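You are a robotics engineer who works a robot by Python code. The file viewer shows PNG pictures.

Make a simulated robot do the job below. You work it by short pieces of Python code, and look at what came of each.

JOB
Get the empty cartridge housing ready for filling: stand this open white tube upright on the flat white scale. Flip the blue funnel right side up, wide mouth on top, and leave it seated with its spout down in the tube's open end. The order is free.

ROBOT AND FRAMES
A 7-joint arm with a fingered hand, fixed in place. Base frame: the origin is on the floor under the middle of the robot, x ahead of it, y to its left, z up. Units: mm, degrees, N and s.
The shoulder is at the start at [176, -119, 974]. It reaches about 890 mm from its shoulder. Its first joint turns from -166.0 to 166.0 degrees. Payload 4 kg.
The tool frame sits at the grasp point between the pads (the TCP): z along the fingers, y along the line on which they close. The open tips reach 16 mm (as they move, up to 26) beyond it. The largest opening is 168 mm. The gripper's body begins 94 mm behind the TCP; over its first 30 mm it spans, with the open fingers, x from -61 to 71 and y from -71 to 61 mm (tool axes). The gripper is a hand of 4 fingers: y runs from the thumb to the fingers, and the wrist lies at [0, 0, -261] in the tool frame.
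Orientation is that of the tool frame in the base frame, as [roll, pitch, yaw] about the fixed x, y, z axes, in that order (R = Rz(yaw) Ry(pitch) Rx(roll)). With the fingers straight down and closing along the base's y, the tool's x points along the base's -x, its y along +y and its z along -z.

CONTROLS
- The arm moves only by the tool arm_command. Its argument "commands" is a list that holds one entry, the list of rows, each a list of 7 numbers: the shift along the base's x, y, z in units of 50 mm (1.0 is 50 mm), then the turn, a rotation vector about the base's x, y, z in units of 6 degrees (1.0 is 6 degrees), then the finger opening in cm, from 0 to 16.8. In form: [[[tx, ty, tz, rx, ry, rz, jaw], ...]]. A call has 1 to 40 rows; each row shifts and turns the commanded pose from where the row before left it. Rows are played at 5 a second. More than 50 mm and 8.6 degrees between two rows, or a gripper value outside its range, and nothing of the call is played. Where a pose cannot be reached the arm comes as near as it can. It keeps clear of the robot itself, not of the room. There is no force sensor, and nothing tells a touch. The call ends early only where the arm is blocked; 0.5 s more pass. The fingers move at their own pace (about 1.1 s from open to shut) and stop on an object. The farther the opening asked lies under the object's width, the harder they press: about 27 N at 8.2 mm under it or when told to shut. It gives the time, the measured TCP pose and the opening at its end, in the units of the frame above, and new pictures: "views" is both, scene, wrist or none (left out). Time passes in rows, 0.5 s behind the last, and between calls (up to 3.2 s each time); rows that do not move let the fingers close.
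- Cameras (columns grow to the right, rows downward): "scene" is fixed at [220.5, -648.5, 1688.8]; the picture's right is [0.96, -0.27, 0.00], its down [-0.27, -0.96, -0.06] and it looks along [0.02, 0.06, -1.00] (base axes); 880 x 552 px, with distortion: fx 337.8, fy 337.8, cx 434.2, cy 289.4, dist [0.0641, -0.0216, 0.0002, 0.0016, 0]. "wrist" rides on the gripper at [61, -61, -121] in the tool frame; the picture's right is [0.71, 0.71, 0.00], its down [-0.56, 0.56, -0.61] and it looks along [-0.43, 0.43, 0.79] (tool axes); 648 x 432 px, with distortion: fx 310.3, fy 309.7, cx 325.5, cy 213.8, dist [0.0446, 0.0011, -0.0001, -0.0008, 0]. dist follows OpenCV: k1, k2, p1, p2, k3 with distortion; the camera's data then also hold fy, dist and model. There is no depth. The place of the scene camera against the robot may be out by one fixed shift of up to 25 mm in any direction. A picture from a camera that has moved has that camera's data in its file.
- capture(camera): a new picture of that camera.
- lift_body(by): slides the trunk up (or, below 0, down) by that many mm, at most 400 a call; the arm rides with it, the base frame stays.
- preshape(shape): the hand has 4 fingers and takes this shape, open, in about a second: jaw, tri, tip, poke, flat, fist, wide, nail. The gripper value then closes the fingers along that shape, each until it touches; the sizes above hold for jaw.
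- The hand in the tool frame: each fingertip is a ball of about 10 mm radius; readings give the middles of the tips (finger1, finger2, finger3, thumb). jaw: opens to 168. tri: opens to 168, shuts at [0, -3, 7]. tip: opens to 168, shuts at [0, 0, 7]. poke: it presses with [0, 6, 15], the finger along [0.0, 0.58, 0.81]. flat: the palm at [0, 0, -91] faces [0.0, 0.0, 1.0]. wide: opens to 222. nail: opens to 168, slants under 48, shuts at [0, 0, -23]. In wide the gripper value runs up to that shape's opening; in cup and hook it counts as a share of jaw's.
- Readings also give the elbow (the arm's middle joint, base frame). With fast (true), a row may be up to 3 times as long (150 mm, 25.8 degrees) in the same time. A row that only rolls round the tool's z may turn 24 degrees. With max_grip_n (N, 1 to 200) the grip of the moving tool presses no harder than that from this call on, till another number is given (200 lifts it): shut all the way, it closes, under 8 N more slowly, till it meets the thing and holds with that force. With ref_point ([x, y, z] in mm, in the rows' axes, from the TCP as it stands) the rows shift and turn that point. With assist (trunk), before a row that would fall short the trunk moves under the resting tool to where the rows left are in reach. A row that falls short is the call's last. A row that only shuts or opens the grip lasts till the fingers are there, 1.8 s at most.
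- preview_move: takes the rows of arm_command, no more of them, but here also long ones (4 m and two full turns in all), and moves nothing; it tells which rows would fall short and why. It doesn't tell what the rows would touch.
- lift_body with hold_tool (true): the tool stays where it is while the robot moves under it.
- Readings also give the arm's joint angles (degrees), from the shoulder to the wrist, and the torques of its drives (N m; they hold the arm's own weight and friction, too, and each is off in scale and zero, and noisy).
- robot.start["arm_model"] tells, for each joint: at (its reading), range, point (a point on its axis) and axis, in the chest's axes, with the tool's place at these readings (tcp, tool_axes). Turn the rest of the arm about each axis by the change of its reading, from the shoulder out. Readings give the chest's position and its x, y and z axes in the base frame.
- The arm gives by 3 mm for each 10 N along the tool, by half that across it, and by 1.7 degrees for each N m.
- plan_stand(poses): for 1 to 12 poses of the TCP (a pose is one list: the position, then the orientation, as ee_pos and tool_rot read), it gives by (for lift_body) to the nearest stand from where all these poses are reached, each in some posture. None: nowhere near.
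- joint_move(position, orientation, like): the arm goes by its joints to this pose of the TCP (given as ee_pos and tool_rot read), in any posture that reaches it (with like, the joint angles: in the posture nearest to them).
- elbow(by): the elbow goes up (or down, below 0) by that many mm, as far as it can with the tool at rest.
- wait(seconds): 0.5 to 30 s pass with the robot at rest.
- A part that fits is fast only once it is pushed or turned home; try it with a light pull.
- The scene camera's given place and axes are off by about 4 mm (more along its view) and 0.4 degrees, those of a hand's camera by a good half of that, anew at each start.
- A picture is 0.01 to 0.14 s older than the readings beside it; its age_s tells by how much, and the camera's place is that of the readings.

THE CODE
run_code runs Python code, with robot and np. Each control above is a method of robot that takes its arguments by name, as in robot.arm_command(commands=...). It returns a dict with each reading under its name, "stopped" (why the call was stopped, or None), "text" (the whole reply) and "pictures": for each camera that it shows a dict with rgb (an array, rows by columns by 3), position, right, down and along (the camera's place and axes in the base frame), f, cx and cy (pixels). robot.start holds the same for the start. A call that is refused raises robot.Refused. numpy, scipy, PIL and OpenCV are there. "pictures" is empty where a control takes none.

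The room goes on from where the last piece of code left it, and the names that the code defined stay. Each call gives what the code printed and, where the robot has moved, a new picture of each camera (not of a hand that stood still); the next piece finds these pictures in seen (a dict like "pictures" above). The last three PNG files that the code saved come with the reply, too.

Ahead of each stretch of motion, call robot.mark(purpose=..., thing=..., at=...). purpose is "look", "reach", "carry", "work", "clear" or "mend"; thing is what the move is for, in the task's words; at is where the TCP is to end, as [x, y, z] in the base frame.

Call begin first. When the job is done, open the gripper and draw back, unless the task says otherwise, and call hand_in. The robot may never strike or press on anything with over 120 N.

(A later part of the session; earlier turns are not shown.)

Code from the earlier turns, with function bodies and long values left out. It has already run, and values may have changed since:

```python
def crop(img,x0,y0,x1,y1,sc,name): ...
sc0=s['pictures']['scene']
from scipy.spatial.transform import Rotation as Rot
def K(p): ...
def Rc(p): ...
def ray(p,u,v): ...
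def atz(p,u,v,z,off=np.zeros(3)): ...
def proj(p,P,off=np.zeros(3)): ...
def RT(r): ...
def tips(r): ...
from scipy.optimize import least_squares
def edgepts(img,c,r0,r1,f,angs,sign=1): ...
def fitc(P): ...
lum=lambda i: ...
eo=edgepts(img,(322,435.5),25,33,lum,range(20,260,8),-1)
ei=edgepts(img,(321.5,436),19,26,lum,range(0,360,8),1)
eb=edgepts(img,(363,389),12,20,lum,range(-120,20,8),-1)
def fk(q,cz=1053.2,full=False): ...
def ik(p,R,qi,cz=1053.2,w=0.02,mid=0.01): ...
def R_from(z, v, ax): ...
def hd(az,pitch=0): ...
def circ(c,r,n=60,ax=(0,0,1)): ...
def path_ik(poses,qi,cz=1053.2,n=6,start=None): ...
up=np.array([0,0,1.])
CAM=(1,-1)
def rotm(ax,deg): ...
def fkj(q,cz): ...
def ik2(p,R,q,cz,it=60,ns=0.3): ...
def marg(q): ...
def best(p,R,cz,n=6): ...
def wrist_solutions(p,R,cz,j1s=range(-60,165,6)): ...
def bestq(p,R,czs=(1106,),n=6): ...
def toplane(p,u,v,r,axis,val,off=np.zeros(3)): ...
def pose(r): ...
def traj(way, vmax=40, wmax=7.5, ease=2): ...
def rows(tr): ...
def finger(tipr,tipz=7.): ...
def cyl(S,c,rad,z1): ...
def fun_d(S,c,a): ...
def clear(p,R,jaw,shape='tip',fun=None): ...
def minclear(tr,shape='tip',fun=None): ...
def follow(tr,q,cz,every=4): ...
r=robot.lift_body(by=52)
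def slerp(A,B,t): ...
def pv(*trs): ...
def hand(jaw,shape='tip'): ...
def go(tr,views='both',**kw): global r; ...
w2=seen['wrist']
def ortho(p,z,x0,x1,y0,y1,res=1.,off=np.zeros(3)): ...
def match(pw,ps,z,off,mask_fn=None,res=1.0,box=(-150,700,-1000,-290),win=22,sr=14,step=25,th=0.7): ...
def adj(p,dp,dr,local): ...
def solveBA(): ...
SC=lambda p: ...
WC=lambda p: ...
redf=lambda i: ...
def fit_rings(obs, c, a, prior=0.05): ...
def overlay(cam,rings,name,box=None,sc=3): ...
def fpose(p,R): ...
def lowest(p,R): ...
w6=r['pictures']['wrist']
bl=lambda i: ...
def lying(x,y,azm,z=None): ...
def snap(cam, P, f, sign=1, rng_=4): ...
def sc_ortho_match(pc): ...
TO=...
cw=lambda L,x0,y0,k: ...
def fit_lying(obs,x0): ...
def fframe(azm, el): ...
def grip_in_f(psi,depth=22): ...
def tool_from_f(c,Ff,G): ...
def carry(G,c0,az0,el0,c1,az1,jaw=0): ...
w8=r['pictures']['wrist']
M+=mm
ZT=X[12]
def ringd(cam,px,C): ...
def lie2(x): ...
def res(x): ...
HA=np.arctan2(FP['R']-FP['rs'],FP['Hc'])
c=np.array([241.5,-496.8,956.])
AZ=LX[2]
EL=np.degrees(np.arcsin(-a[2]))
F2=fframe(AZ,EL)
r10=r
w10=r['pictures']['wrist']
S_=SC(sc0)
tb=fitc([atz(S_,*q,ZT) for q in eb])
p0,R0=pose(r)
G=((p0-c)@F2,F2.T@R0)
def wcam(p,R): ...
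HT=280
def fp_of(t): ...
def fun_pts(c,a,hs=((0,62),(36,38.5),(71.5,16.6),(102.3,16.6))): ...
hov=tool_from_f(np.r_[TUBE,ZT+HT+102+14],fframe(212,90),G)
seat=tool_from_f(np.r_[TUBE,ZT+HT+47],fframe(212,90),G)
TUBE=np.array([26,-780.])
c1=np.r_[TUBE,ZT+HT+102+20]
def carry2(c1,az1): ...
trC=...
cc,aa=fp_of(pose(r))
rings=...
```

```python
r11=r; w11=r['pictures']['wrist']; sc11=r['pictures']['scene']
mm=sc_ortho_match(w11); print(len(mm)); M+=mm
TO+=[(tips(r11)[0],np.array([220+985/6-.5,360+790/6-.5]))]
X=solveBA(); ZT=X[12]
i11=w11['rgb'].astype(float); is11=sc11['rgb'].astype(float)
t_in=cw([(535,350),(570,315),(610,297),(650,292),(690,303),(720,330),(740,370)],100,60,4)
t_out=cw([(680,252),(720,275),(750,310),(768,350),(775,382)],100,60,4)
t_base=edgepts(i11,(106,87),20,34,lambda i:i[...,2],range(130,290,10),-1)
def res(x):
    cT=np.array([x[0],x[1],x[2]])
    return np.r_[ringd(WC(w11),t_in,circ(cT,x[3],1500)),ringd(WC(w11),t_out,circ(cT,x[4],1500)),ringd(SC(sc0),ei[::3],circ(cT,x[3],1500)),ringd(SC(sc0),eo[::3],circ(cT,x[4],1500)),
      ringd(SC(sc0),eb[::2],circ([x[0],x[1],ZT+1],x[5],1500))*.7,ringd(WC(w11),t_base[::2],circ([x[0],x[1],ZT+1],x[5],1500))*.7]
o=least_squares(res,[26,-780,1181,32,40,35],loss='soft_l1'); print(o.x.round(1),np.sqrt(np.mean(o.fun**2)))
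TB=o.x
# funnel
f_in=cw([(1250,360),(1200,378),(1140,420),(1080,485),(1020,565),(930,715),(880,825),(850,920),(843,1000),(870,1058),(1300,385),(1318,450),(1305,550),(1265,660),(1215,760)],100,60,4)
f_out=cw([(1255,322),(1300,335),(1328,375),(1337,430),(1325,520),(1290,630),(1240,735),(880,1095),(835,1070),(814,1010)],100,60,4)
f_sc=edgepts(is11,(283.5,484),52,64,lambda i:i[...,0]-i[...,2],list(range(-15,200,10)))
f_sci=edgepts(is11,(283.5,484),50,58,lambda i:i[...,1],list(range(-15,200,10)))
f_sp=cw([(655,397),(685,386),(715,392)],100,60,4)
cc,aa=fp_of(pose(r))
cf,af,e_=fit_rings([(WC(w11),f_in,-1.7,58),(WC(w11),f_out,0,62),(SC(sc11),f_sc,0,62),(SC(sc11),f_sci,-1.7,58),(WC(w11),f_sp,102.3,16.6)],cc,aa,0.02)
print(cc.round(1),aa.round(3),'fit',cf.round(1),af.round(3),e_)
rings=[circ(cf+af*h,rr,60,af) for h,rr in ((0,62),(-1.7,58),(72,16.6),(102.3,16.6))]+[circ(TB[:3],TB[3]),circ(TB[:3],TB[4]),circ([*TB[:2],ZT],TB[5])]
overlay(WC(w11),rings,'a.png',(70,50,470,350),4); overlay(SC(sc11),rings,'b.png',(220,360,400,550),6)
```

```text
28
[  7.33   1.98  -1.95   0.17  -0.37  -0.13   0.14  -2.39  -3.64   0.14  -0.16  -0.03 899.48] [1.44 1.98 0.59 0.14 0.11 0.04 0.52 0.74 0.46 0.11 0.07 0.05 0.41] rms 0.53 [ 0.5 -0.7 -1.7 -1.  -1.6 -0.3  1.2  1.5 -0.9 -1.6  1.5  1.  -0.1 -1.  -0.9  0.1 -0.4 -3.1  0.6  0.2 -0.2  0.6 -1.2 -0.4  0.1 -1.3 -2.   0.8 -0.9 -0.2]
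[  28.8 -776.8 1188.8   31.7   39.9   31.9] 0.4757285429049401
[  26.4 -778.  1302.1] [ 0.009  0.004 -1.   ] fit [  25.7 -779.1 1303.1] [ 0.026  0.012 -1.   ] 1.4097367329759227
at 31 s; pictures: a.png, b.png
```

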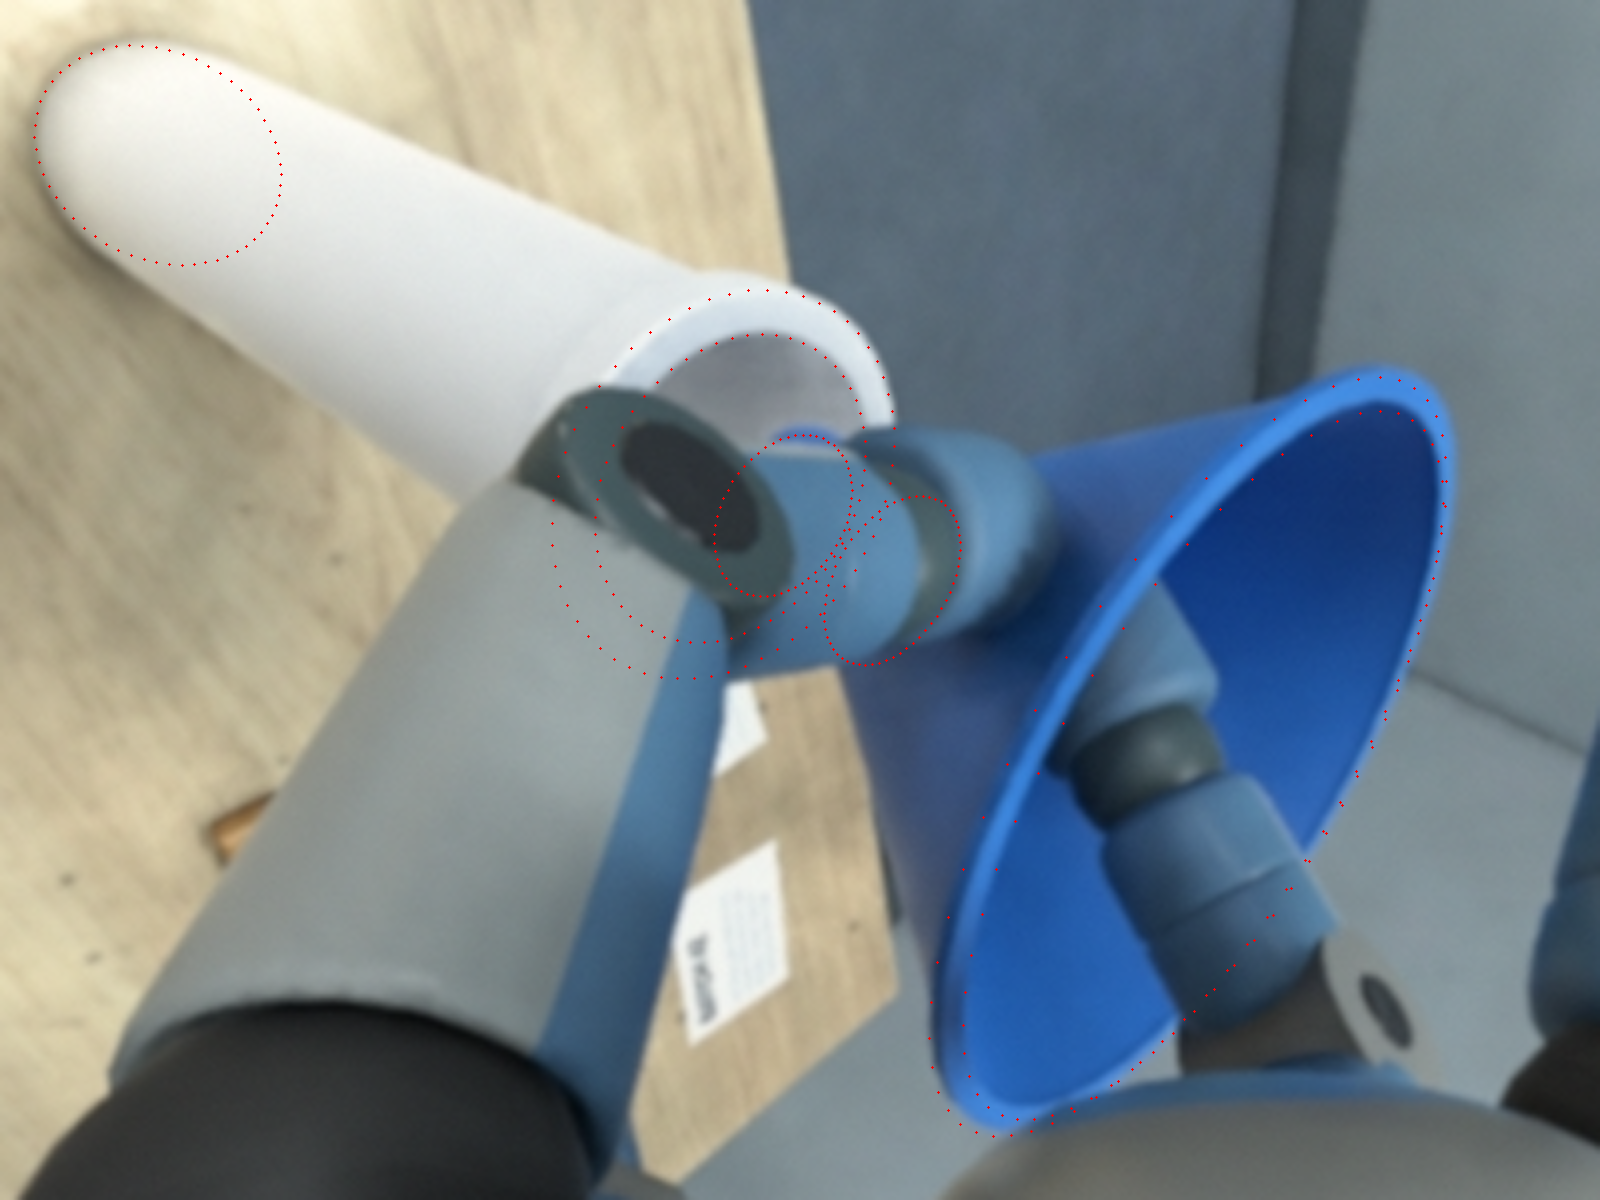

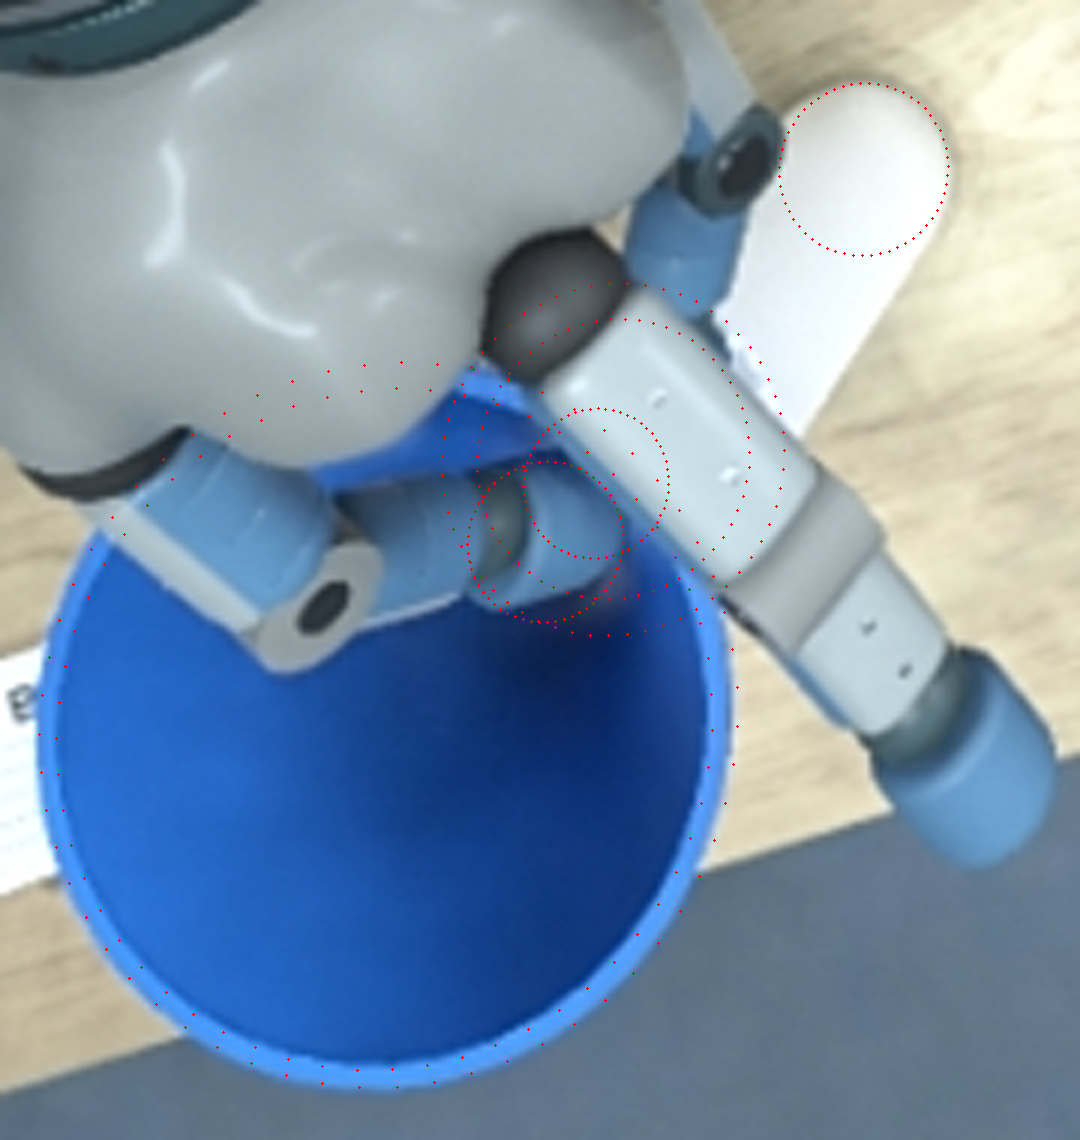

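```python
TUBE=TB[:2].copy(); HT=TB[2]-ZT
p0,R0=pose(r)
ax=np.cross(af,-up); dR=Rot.from_rotvec(ax*0.75).as_matrix()
piv=cf+af*47; tgt=np.r_[TUBE,ZT+HT+2.0]
P1=tgt+dR@(p0-piv); R1=dR@R0
Pm=P1+[0,0,25]
tr=traj([(p0,R0,0),(Pm,R1,0),(P1,R1,0)],vmax=13,ease=3)
print(len(tr),P1-p0,minclear(tr),pv(tr))
cH=((cf-p0)@R0,af@R0)
robot.mark(purpose="carry",thing="blue funnel",at=P1.round().tolist())
go(tr,max_grip_n=25)
p,R=pose(r); cc,aa=p+R@cH[0],R@cH[1]; print(cc,aa)
rings=[circ(cc+aa*h,rr,60,aa) for h,rr in ((0,62),(47,31.6))]+[circ(TB[:3],TB[3]),circ(TB[:3],TB[4]),circ([*TB[:2],ZT],TB[5])]
overlay(WC(r['pictures']['wrist']),rings,'a.png',(70,50,470,350),4); overlay(SC(r['pictures']['scene']),rings,'b.png',(220,340,420,530),6)
```

```text
10 [  2.46363942   2.08377683 -66.42775839] {'table': (258, 9), 'tube': (17, 9), 'jug': (123, 9), 'box': (469, 9)} every row is in reach

time: 33.7
ee_pos: [70.2, -749.0, 1222.6]
tool_rot: [141.5, -30.2, -36.2]
gripper_width: 1.8
shape: tip
fingertips: [[98.3, 0.0, 5.1], [0.2, 5.7, 4.8], [-109.6, 0.1, -0.4], [0.2, -8.3, 4.5]]
joint angles: [53.3, 48.5, 27.5, 54.1, -9.1, 50.7, 44.8]
joint torques: [-0.74, -0.38, -16.22, -9.12, 0.17, -1.26, 0.04]
elbow: [129.1, -280.2, 1324.1]
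joints allow a turn about the tool's z of: [120.0, -220.0]
trunk travel left (down, up): [-589.0, 1.0]
chest position: [0.5, -0.1, 1104.0]
chest axes: [[1.0, 0.0, -0.0001], [0.0, 1.0, 0.0002], [0.0001, -0.0002, 1.0]]
err [ 1.4 -2.5 -0.2] [-0.   0.   0.1]
[  29.96200429 -779.46941496 1237.60663025] [ 0.00635452  0.00258066 -0.99997648]
at 34 s; pictures: scene, wrist, a.png, b.png
```

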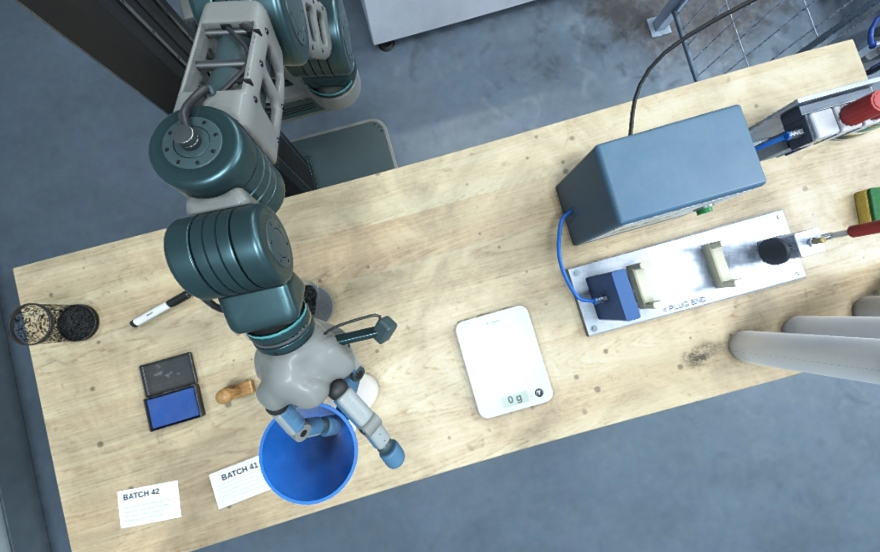

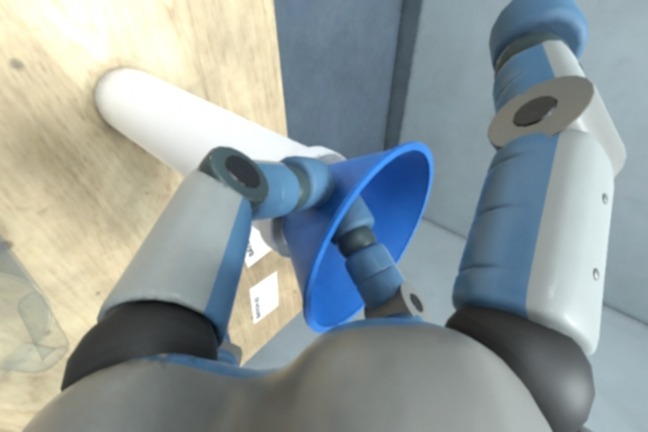

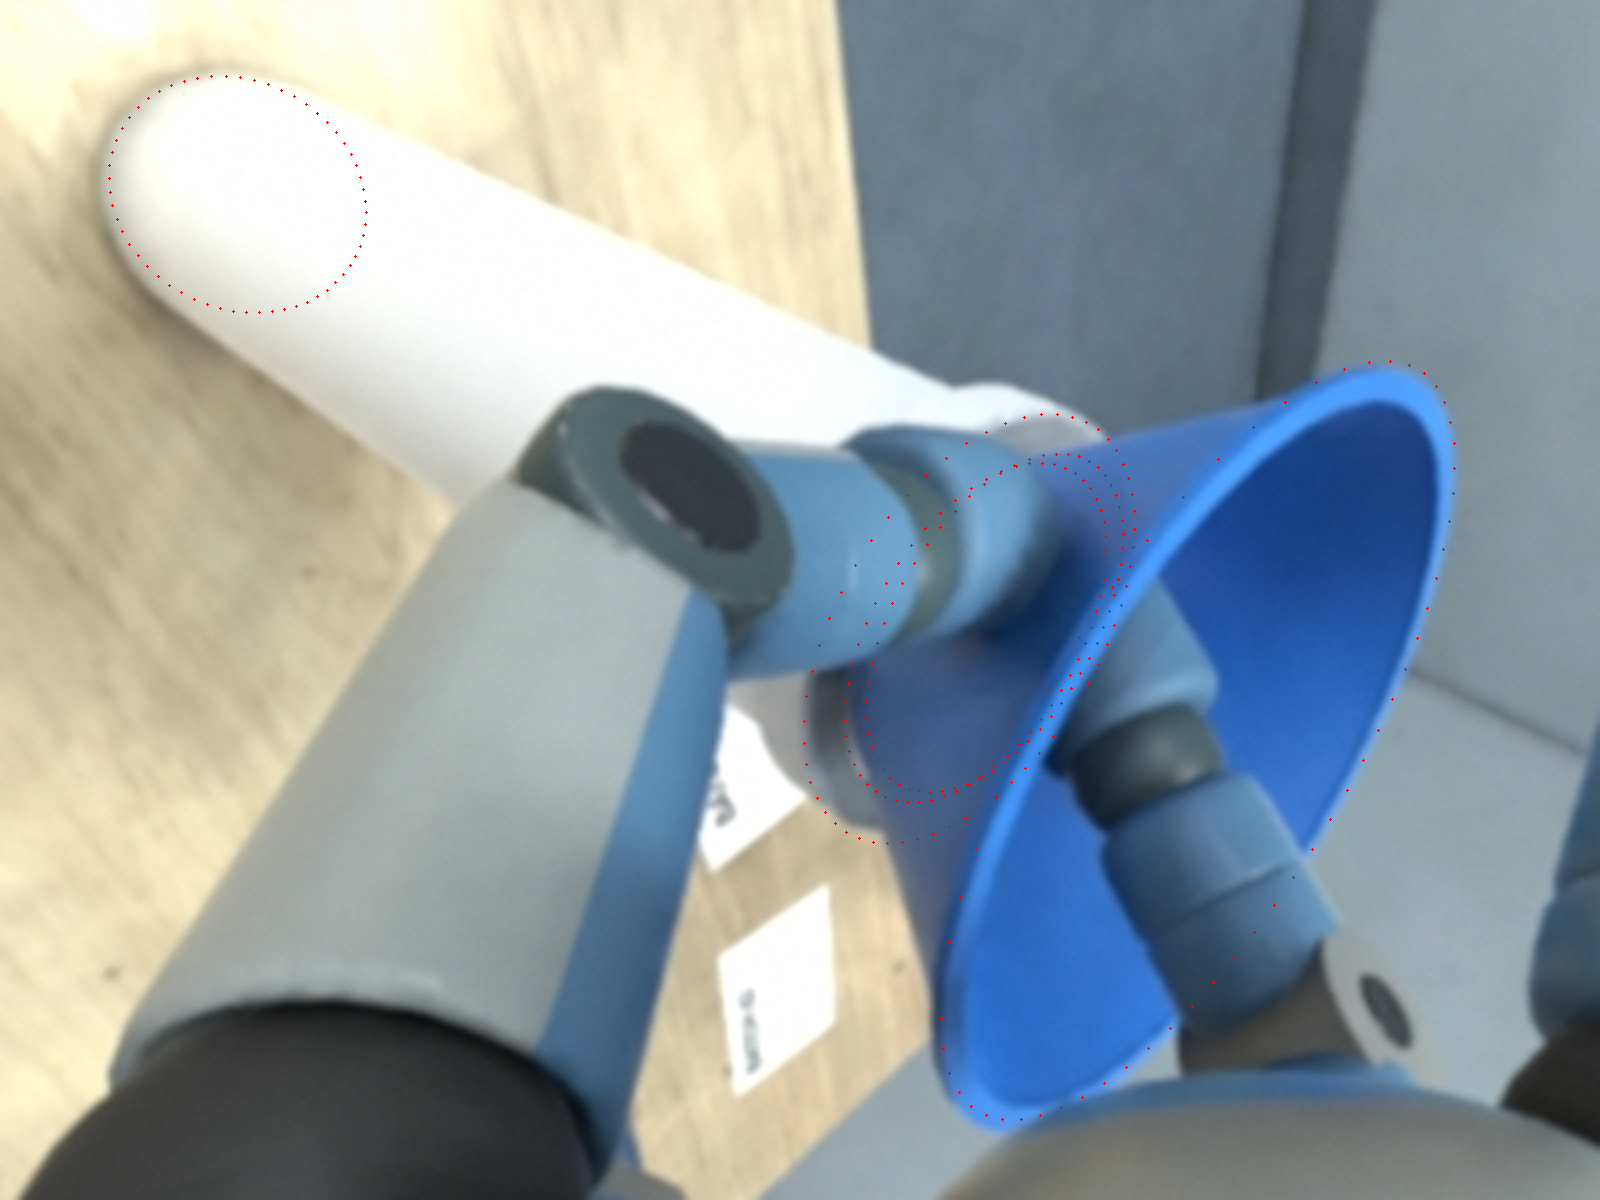

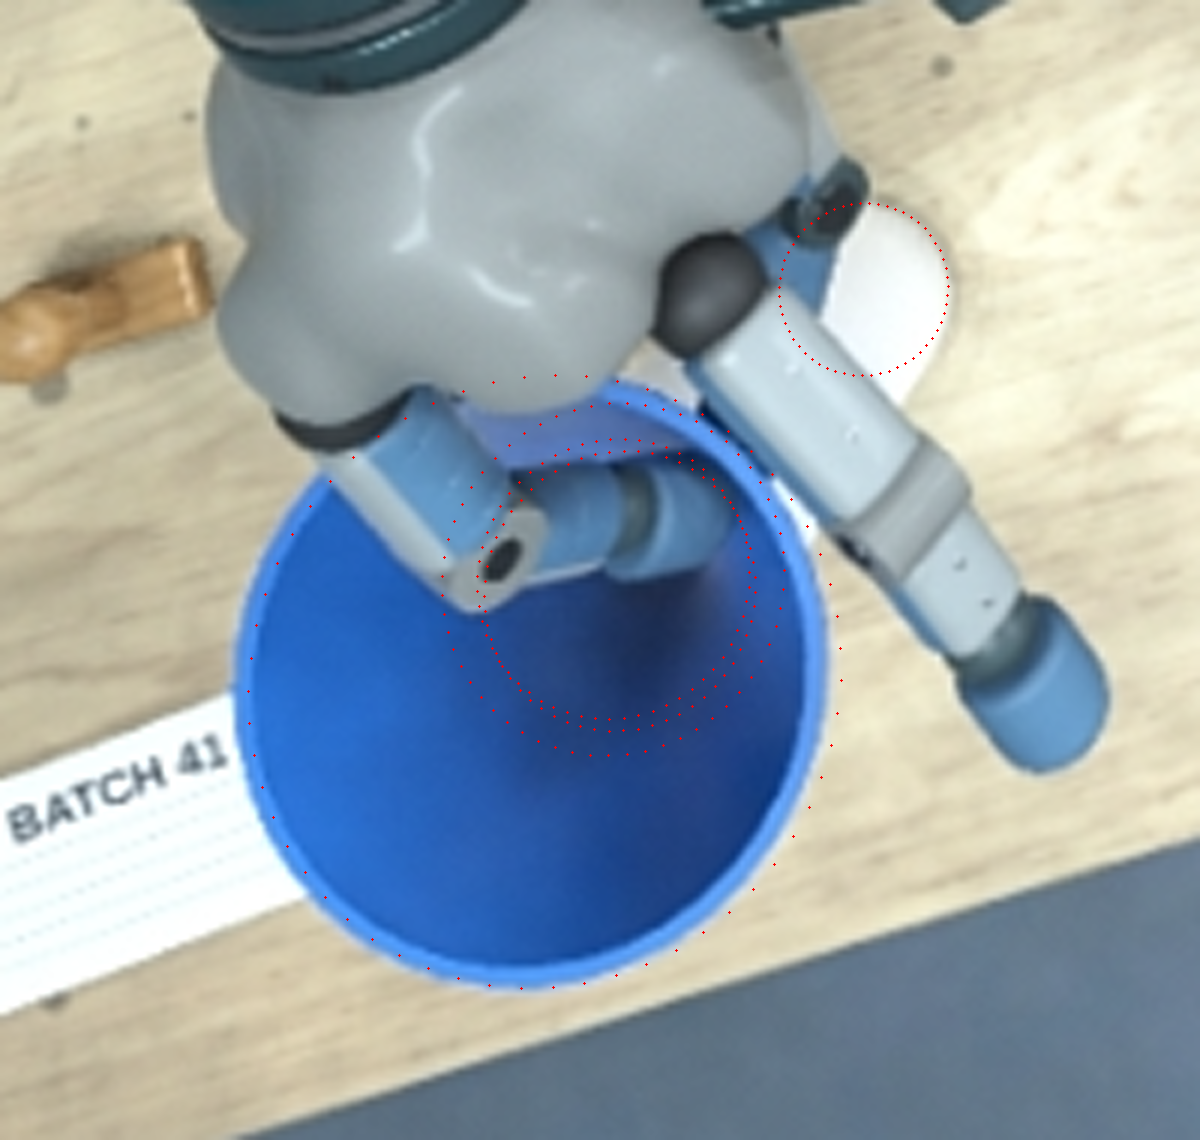

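```python
r12=r
robot.mark(purpose="clear",thing="blue funnel",at=list(r['ee_pos']))
go([[0.]*6+[1.2],[0.]*6+[3.0],[0.]*6+[3.0]])
cS=np.r_[TUBE,ZT+HT+46.8]
rings=[circ(cS,62),circ(TB[:3],TB[3]),circ(TB[:3],TB[4]),circ([*TB[:2],ZT],TB[5])]
overlay(WC(r['pictures']['wrist']),rings,'a.png',(70,50,470,350),4); overlay(SC(r['pictures']['scene']),rings,'b.png',(220,340,420,530),6)
```

```text
time: 35.7
ee_pos: [70.2, -748.9, 1222.7]
tool_rot: [141.5, -30.2, -36.2]
gripper_width: 31.2
shape: tip
fingertips: [[123.9, 0.0, -13.1], [-0.7, 23.8, 6.7], [-124.4, -0.1, -12.0], [-0.4, -23.7, 6.2]]
joint angles: [53.3, 48.5, 27.6, 54.0, -9.1, 50.8, 44.8]
joint torques: [-0.68, 0.03, -16.65, -8.7, 0.06, -1.2, 0.06]
elbow: [129.1, -280.2, 1324.1]
joints allow a turn about the tool's z of: [120.0, -220.0]
trunk travel left (down, up): [-589.0, 1.0]
chest position: [0.4, -0.1, 1104.0]
chest axes: [[1.0, 0.0, 0.0], [0.0, 1.0, 0.0001], [0.0, -0.0001, 1.0]]
at 36 s; pictures: scene, wrist, a.png, b.png
```

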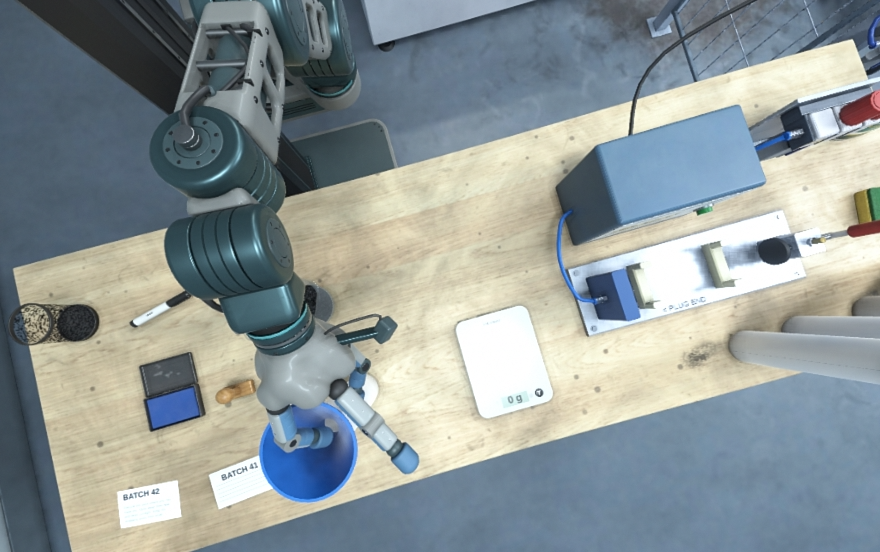

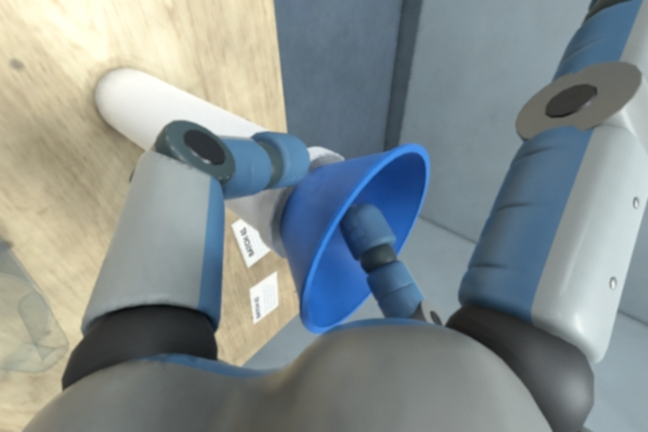

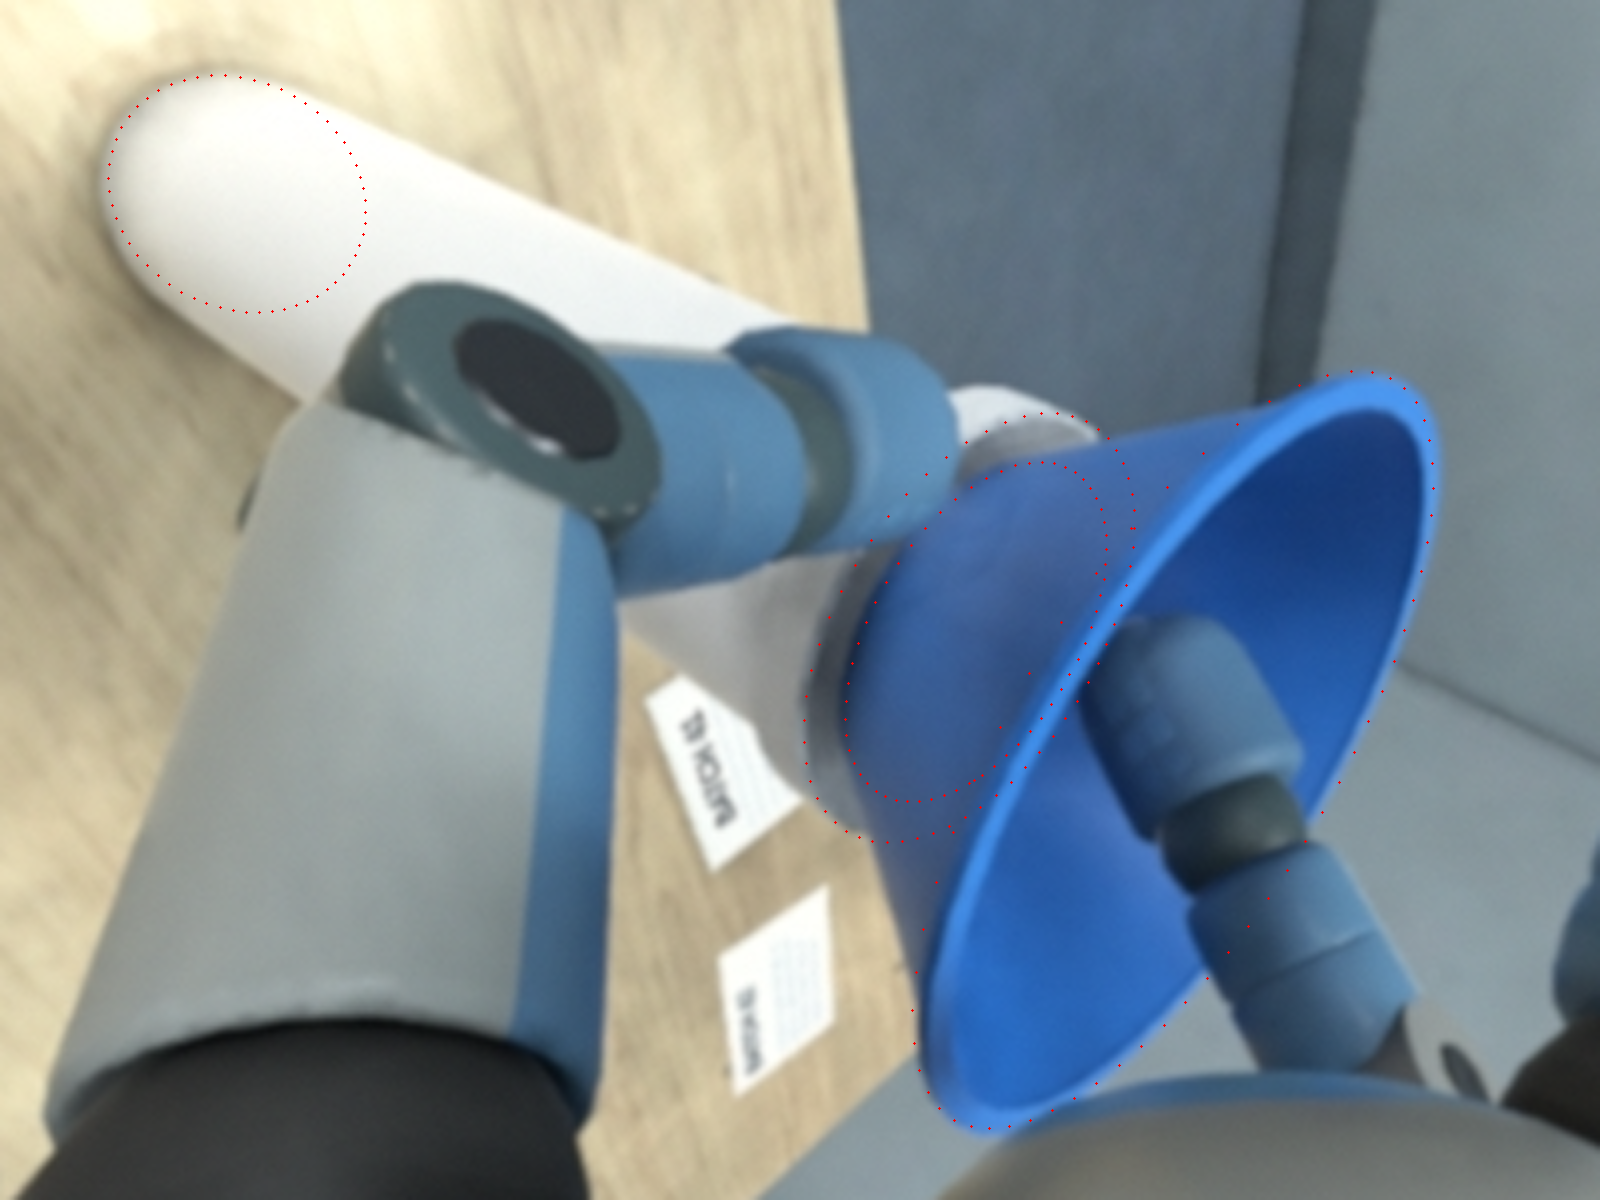

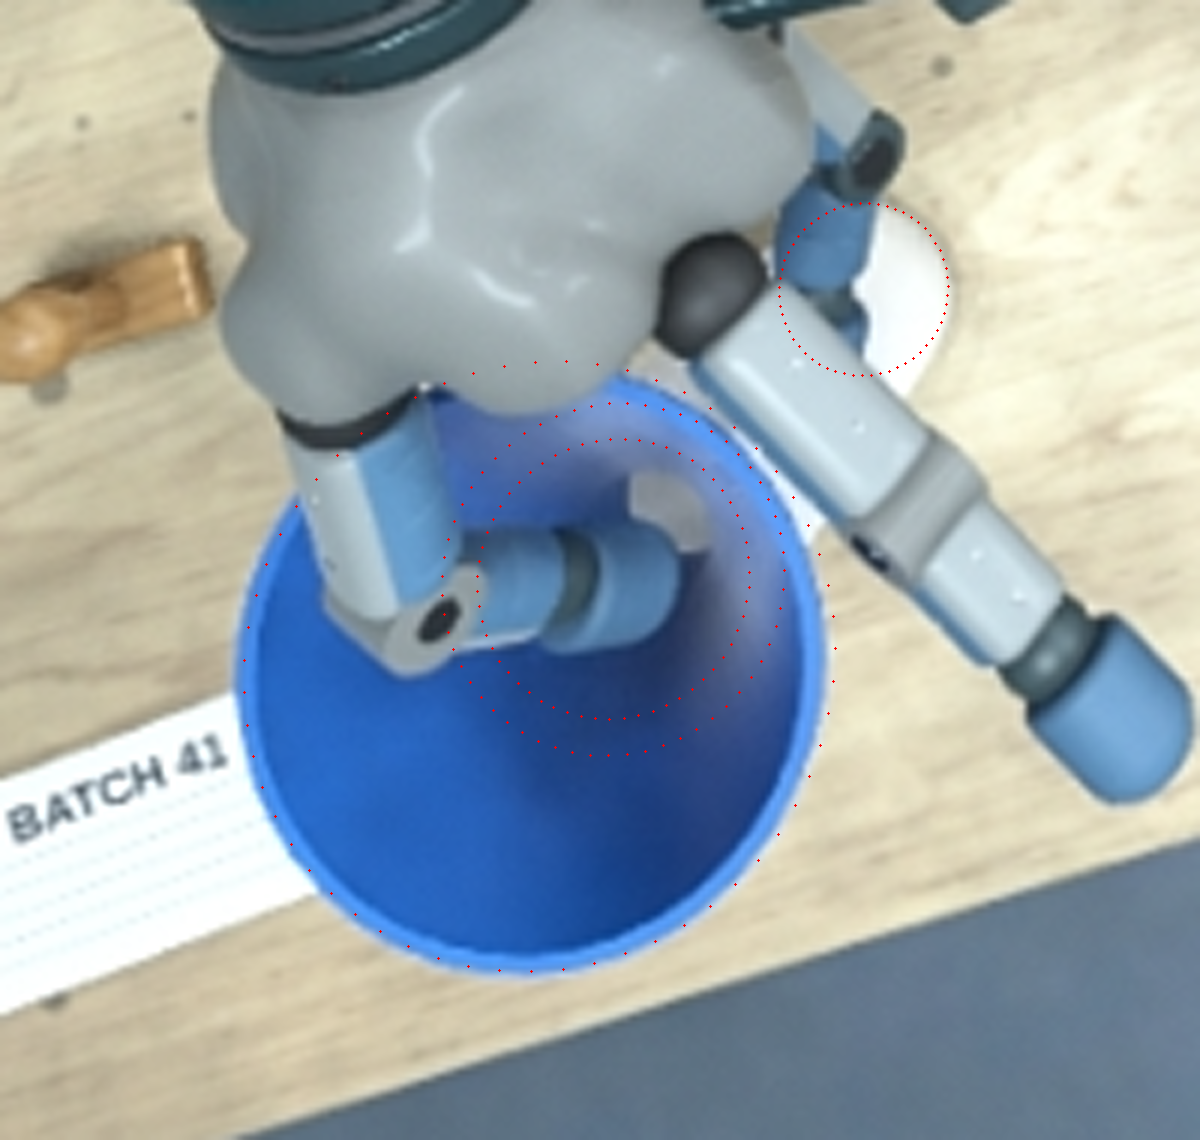

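```python
r13=r; w13=r['pictures']['wrist']; sc13=r['pictures']['scene']
S_=SC(sc0)
# scale top: compare edges between scene and hand pictures at trial heights
sA=cw([(200,203),(330,167),(500,118)],440,290,7); sL=cw([(125,340),(190,580),(255,810)],440,290,7); sR=cw([(630,175),(700,400),(775,650)],440,290,7); sF=cw([(400,883),(560,838),(720,793)],440,290,7)
wA8=cw([(150,5),(300,205),(470,430)],420,0,6); wL8=cw([(680,478),(750,436),(815,398)],420,0,6)
wA2=cw([(1085,555),(1040,665),(995,775)],100,0,3); wR2=cw([(1140,535),(1180,580)],100,0,3); wL2=cw([(1010,850),(1065,890)],100,0,3)
for h in (10,14,18,22,26):
    z=ZT+h; f=lambda cam,P,i:np.mean([atz(cam,*q,z)[i] for q in P]).round(1)
    print(h,'near y',f(S_,sA,1),f(WC(w8),wA8,1),f(WC(w2),wA2,1),'left x',f(S_,sL,0),f(WC(w8),wL8,0),f(WC(w2),wL2,0),'right x',f(S_,sR,0),f(WC(w2),wR2,0),'far',f(S_,sF,1))
print('logo H',[ (h,atz(WC(w8),420+430/6-.5,165/6-.5,ZT+h).round(1),atz(WC(w2),100+1056/3-.5,719/3-.5,ZT+h).round(1)) for h in (10,18,26)])
print('display',atz(S_,515,399,ZT+18).round(),atz(S_,514,393,ZT+18).round(),'button',atz(S_,538.5,392,ZT+18).round())
print('jug',atz(S_,309.5,306,ZT).round(),[(h,atz(S_,284.5,305.5,ZT+h).round()) for h in (120,135,150)])
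crop(w6['rgb'],390,225,490,310,10,'a.png')
```

```text
10 near y -690.6 -697.3 -698.2 left x 264.4 265.7 269.1 right x 438.7 443.0 far -915.2
14 near y -690.4 -694.0 -693.6 left x 264.2 264.8 268.1 right x 437.6 439.6 far -913.8
18 near y -690.2 -690.7 -689.1 left x 264.0 263.9 267.0 right x 436.5 436.2 far -912.4
22 near y -689.9 -687.3 -684.6 left x 263.8 263.1 266.0 right x 435.4 432.8 far -911.0
26 near y -689.7 -684.0 -680.1 left x 263.7 262.2 265.0 right x 434.3 429.4 far -909.7
logo H [(10, array([ 333.9, -719.2,  909.5]), array([ 336.4, -721.9,  909.5])), (18, array([ 330.2, -712. ,  917.5]), array([ 332.5, -712.2,  917.5])), (26, array([ 326.6, -704.7,  925.5]), array([ 328.6, -702.5,  925.5]))]
display [ 351. -889.  917.] [ 352. -876.  917.] button [ 405. -888.  917.]
jug [ -43. -563.  899.] [(120, array([ -47., -562., 1019.])), (135, array([ -41., -564., 1034.])), (150, array([ -35., -566., 1049.]))]
at 36 s; pictures: a.png
```

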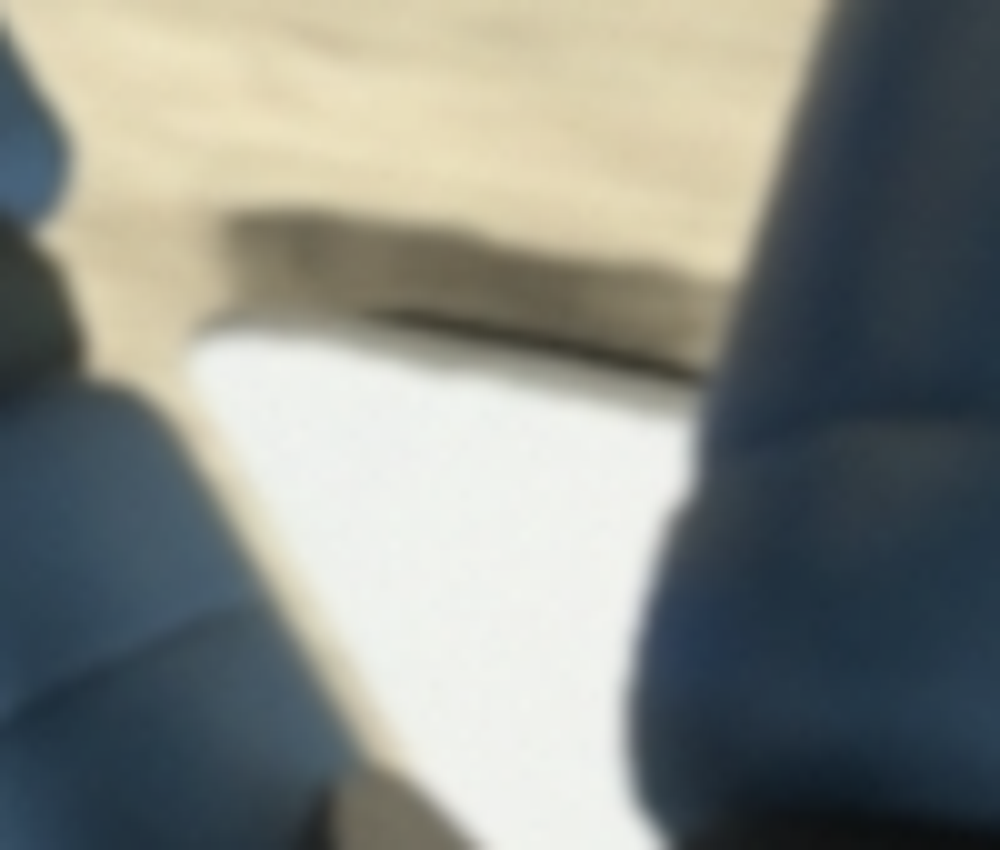

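```python
def clear(p,R,jaw,shape='tip',fun=None):
    S=hand(jaw,shape); S[:,:3]=S[:,:3]@R.T+p
    d=np.maximum(np.maximum([584,-590,0]-S[:,:3],S[:,:3]-[900,-430,1070]),0)
    o=dict(table=np.min(S[:,2]-S[:,3])-ZT,tube=cyl(S,TUBE,37,ZT+HT),jug=min(cyl(S,np.array([-42,-563]),66,ZT+145),cyl(S,np.array([-120,-595]),25,ZT+140)),box=np.min(np.linalg.norm(d,axis=1)-S[:,3]))
    if fun is not None: o['funnel']=fun_d(S,*fun)
    return o
p0,R0=pose(r); funS=(cS,-up)
gd=fframe(212,90)@np.array([np.cos(HA),-np.sin(HA),0])
out=p0-(gd+2*R0[:,2])/np.linalg.norm(gd+2*R0[:,2])*48
for hh in (240,246):
    zt=1098; Rt=R_from(hd(hh,0),hd(hh+90),CAM); Pt=np.r_[TUBE,zt]-Rt[:,2]*2; preT=Pt-Rt[:,2]*75
    trA=traj([(p0,R0,31),(out,R0,34),(out-hd(hh)*45+[0,0,-8],slerp(R0,Rt,.25),80),(preT-Rt[:,2]*28+[0,0,65],slerp(R0,Rt,.75),160),(preT,Rt,168)],vmax=32,wmax=7)
    trB=traj([(preT,Rt,168),(Pt,Rt,150)],vmax=25)
    print(hh,len(trA),minclear(trA,fun=funS),[round(clear(*t,fun=funS)['funnel']) for t in trA],minclear(trB,'jaw',funS))
    for h2 in (265,280):
        Rs=R_from(hd(h2,0),hd(h2+90),CAM); Ps=np.array([350,-790,zt+18])-Rs[:,2]*2
        trC=traj([(Pt,Rt,0),(Pt+[0,0,30],Rt,0),((Pt+Ps)/2+[0,0,40],slerp(Rt,Rs,.5),0),(Ps+[0,0,22],Rs,0),(Ps,Rs,0),(Ps-Rs[:,2]*110,Rs,0)])
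        print('   ',h2,pv(trA,trB,trC))
```

```text
240 13 {'table': (99, 12), 'tube': (24, 0), 'jug': (11, 10), 'box': (327, 12), 'funnel': (9, 2)} [12, 10, 9, 24, 34, 40, 36, 27, 23, 33, 46, 53, 57] {'table': (121, 0), 'tube': (12, 6), 'jug': (39, 0), 'box': (327, 0), 'funnel': (29, 6)}
    265 every row is in reach

    280 every row is in reach

246 13 {'table': (99, 12), 'tube': (24, 0), 'jug': (6, 10), 'box': (359, 12), 'funnel': (9, 2)} [12, 10, 9, 24, 34, 39, 35, 26, 24, 36, 48, 54, 57] {'table': (121, 0), 'tube': (12, 6), 'jug': (27, 0), 'box': (359, 0), 'funnel': (29, 6)}
    265 every row is in reach

    280 every row is in reach
at 36 s; pictures: scene, wrist
```

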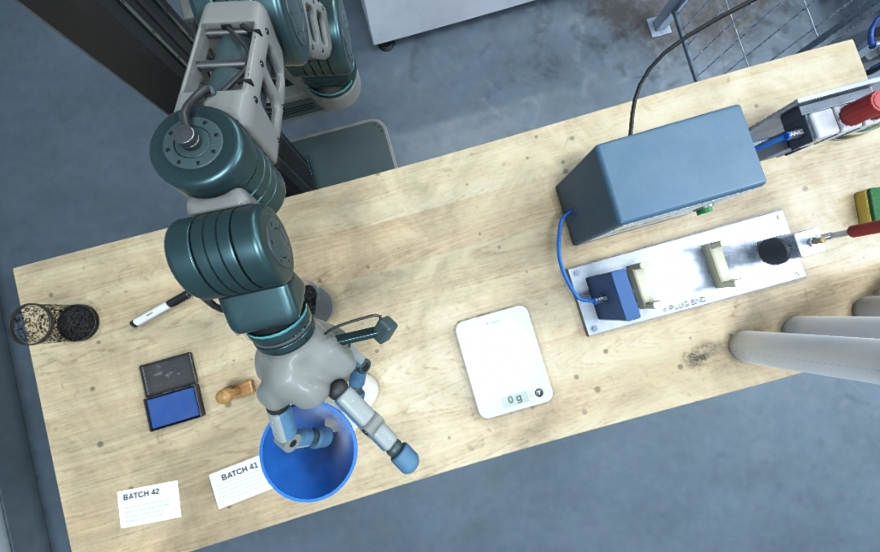

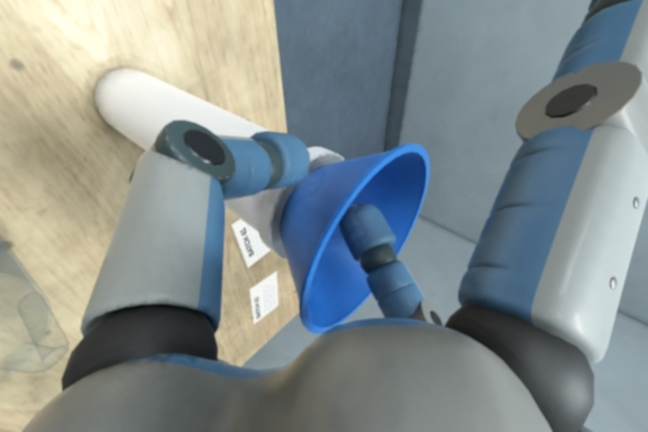

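```python
hh=231; zt=1100; Rt=R_from(hd(hh,0),hd(hh+90),CAM); Pt=np.r_[TUBE,zt]-Rt[:,2]*2; preT=Pt-Rt[:,2]*72
dd=(gd*1.5+R0[:,2]); dd/=np.linalg.norm(dd); out=p0-dd*42
trA=traj([(p0,R0,31),(out,R0,42),(out-hd(hh)*45+[0,0,-6],slerp(R0,Rt,.25),85),(preT-Rt[:,2]*32+[0,0,65],slerp(R0,Rt,.75),160),(preT,Rt,168)],vmax=28,wmax=7)
trB=traj([(preT,Rt,168),(Pt,Rt,168)],vmax=25)
mc=minclear(trA,fun=funS); print(len(trA),mc,[round(clear(*t,fun=funS)['funnel']) for t in trA],minclear(trB,'jaw',funS))
Rs=R_from(hd(268,0),hd(358),CAM); Ps=np.array([350,-790,zt+18])-Rs[:,2]*2
trC=traj([(Pt,Rt,0),(Pt+[0,0,30],Rt,0),((Pt+Ps)/2+[0,0,40],slerp(Rt,Rs,.5),0),(Ps+[0,0,22],Rs,0),(Ps,Rs,0),(Ps-Rs[:,2]*110,Rs,0)])
t_=pv(trA,trB,trC); t2=pv(trA); print(t_,t2)
if 'every row' in t_ and 'every row' in t2 and mc['jug'][0]>=20 and mc['funnel'][0]>=10:
    robot.mark(purpose="reach",thing="white tube",at=Pt.round().tolist())
    go(trA,views='none')
    if r['stopped'] is None:
        r=robot.preshape(shape='jaw'); print(r['text'])
```

```text
14 {'table': (101, 13), 'tube': (24, 0), 'jug': (22, 11), 'box': (286, 13), 'funnel': (10, 2)} [12, 11, 10, 26, 31, 38, 38, 30, 22, 23, 35, 46, 51, 54] {'table': (123, 0), 'tube': (15, 5), 'jug': (56, 0), 'box': (286, 0), 'funnel': (30, 5)}
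every row is in reach
 every row is in reach

time: 38.8
ee_pos: [73.2, -715.9, 1098.5]
tool_rot: [89.4, -44.9, -38.8]
gripper_width: 167.0
shape: tip
fingertips: [[123.9, 0.0, -13.1], [-0.5, 93.1, 6.1], [-123.9, -0.7, -13.0], [-0.3, -93.7, 7.3]]
joint angles: [17.2, 62.9, 56.1, 71.2, 55.5, -23.7, 74.8]
joint torques: [-1.31, 0.2, -19.84, -7.6, 1.14, -1.47, 0.1]
elbow: [259.7, -284.5, 1223.2]
joints allow a turn about the tool's z of: [110.0, -270.0]
trunk travel left (down, up): [-589.0, 1.0]
chest position: [0.3, 0.6, 1106.2]
chest axes: [[1.0, 0.0, 0.0], [0.0, 1.0, -0.0002], [0.0, 0.0002, 1.0]]
err [-2.1  3.3 -1.5] [-0.3  0.3 -0.2]
time: 39.7
ee_pos: [73.2, -716.1, 1098.1]
tool_rot: [89.6, -44.8, -38.7]
gripper_width: 167.3
shape: jaw
fingertips: [[94.5, -0.2, 5.8], [-0.5, 93.1, 6.1], [-95.0, 0.3, 5.4], [-0.3, -93.7, 7.3]]
joint angles: [17.2, 62.9, 56.1, 71.2, 55.4, -23.7, 74.8]
joint torques: [-0.6, 0.09, -19.75, -7.67, 1.23, -1.43, 0.12]
elbow: [257.9, -284.4, 1224.1]
trunk travel left (down, up): [-589.0, 1.0]
chest position: [0.3, 0.4, 1106.2]
chest axes: [[1.0, 0.0, 0.0], [0.0, 1.0, 0.0001], [0.0, -0.0001, 1.0]]
at 40 s; pictures: scene, wrist
```

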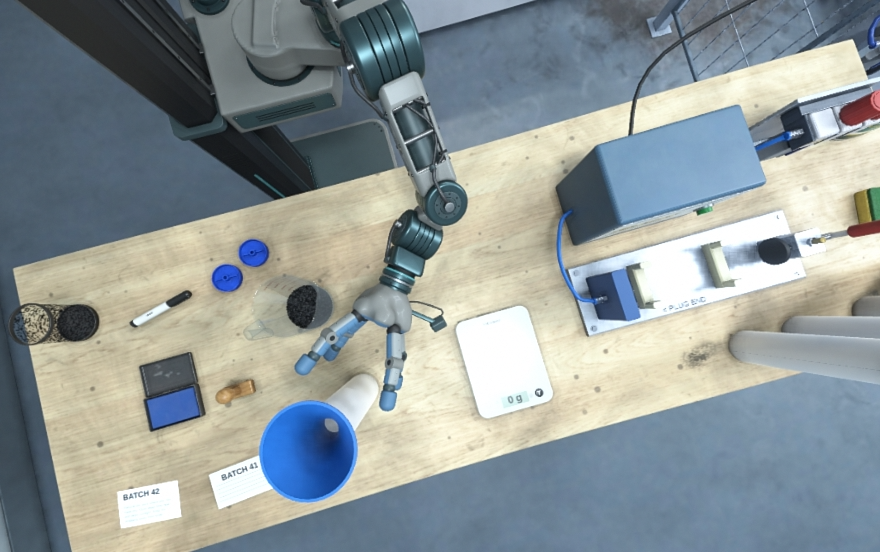

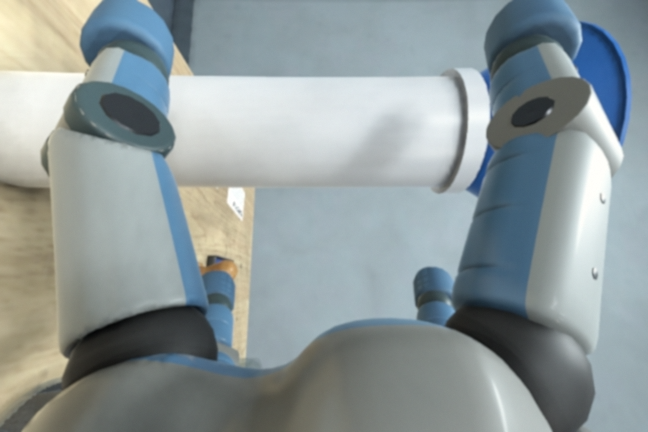

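```python
r14=r; w14=r['pictures']['wrist']; sc14=r['pictures']['scene']
rings=[circ([*TUBE,ZT+h],36,40) for h in (20,80,140,200,260)]+[circ(TB[:3],TB[4]),circ(cS,62)]
overlay(WC(w14),rings,'a.png',(0,0,648,260),3)
cam=WC(w14); i14=w14['rgb'].astype(float).mean(2)
from scipy.ndimage import gaussian_filter1d
for u in (200,280,340,420):
    col=gaussian_filter1d(i14[:,u-2:u+3].mean(1),0.7); g=np.gradient(col)
    def pk(a,b,sg):
        i=a+np.argmax(sg*g[a:b]); y0,y1,y2=sg*g[i-1:i+2]; return i+.5*(y0-y2)/(y0-2*y1+y2)
    v1=pk(65,90,1); v2=pk(175,195,-1) if u!=200 else pk(175,195,-1)
    out_=[]
    for v in (v1,v2):
        d=ray(cam,u,v); n=np.array([-d[1],d[0]])/np.hypot(d[0],d[1]); out_.append(((cam['position'][:2]-TUBE)@n).round(1))
    print(u,round(v1,1),round(v2,1),out_)
```

```text
Traceback (most recent call last):
  File "code45", line 2, in <module>
    r14=r; w14=r['pictures']['wrist']; sc14=r['pictures']['scene']
               ~~~~~~~~~~~~~^^^^^^^^^
KeyError: 'wrist'
at 40 s; pictures: none, as the robot has not moved
```

```python
r14=r; w14=seen['wrist']; sc14=seen['scene']
rings=[circ([*TUBE,ZT+h],36,40) for h in (20,80,140,200,260)]+[circ(TB[:3],TB[4]),circ(cS,62)]
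overlay(WC(w14),rings,'a.png',(0,0,648,260),3)
cam=WC(w14); i14=w14['rgb'].astype(float).mean(2)
from scipy.ndimage import gaussian_filter1d
for u in (220,280,340,420):
    col=gaussian_filter1d(i14[:,u-2:u+3].mean(1),0.7); g=np.gradient(col)
    def pk(a,b,sg):
        i=a+np.argmax(sg*g[a:b]); y0,y1,y2=sg*g[i-1:i+2]; return i+.5*(y0-y2)/(y0-2*y1+y2)
    v1=pk(65,90,1); v2=pk(175,195,-1)
    out_=[]
    for v in (v1,v2):
        d=ray(cam,u,v); n=np.array([-d[1],d[0]])/np.hypot(d[0],d[1]); out_.append(((cam['position'][:2]-TUBE)@n).round(1))
    print(u,round(v1,1),round(v2,1),out_,n.round(2))
```

```text
220 75.6 178.0 [np.float64(34.7), np.float64(-28.7)] [ 0.33 -0.94]
280 76.4 181.0 [np.float64(34.6), np.float64(-30.7)] [ 0.32 -0.95]
340 76.6 177.1 [np.float64(34.7), np.float64(-28.1)] [ 0.34 -0.94]
420 76.1 179.4 [np.float64(34.8), np.float64(-29.8)] [ 0.33 -0.94]
at 40 s; pictures: a.png
```

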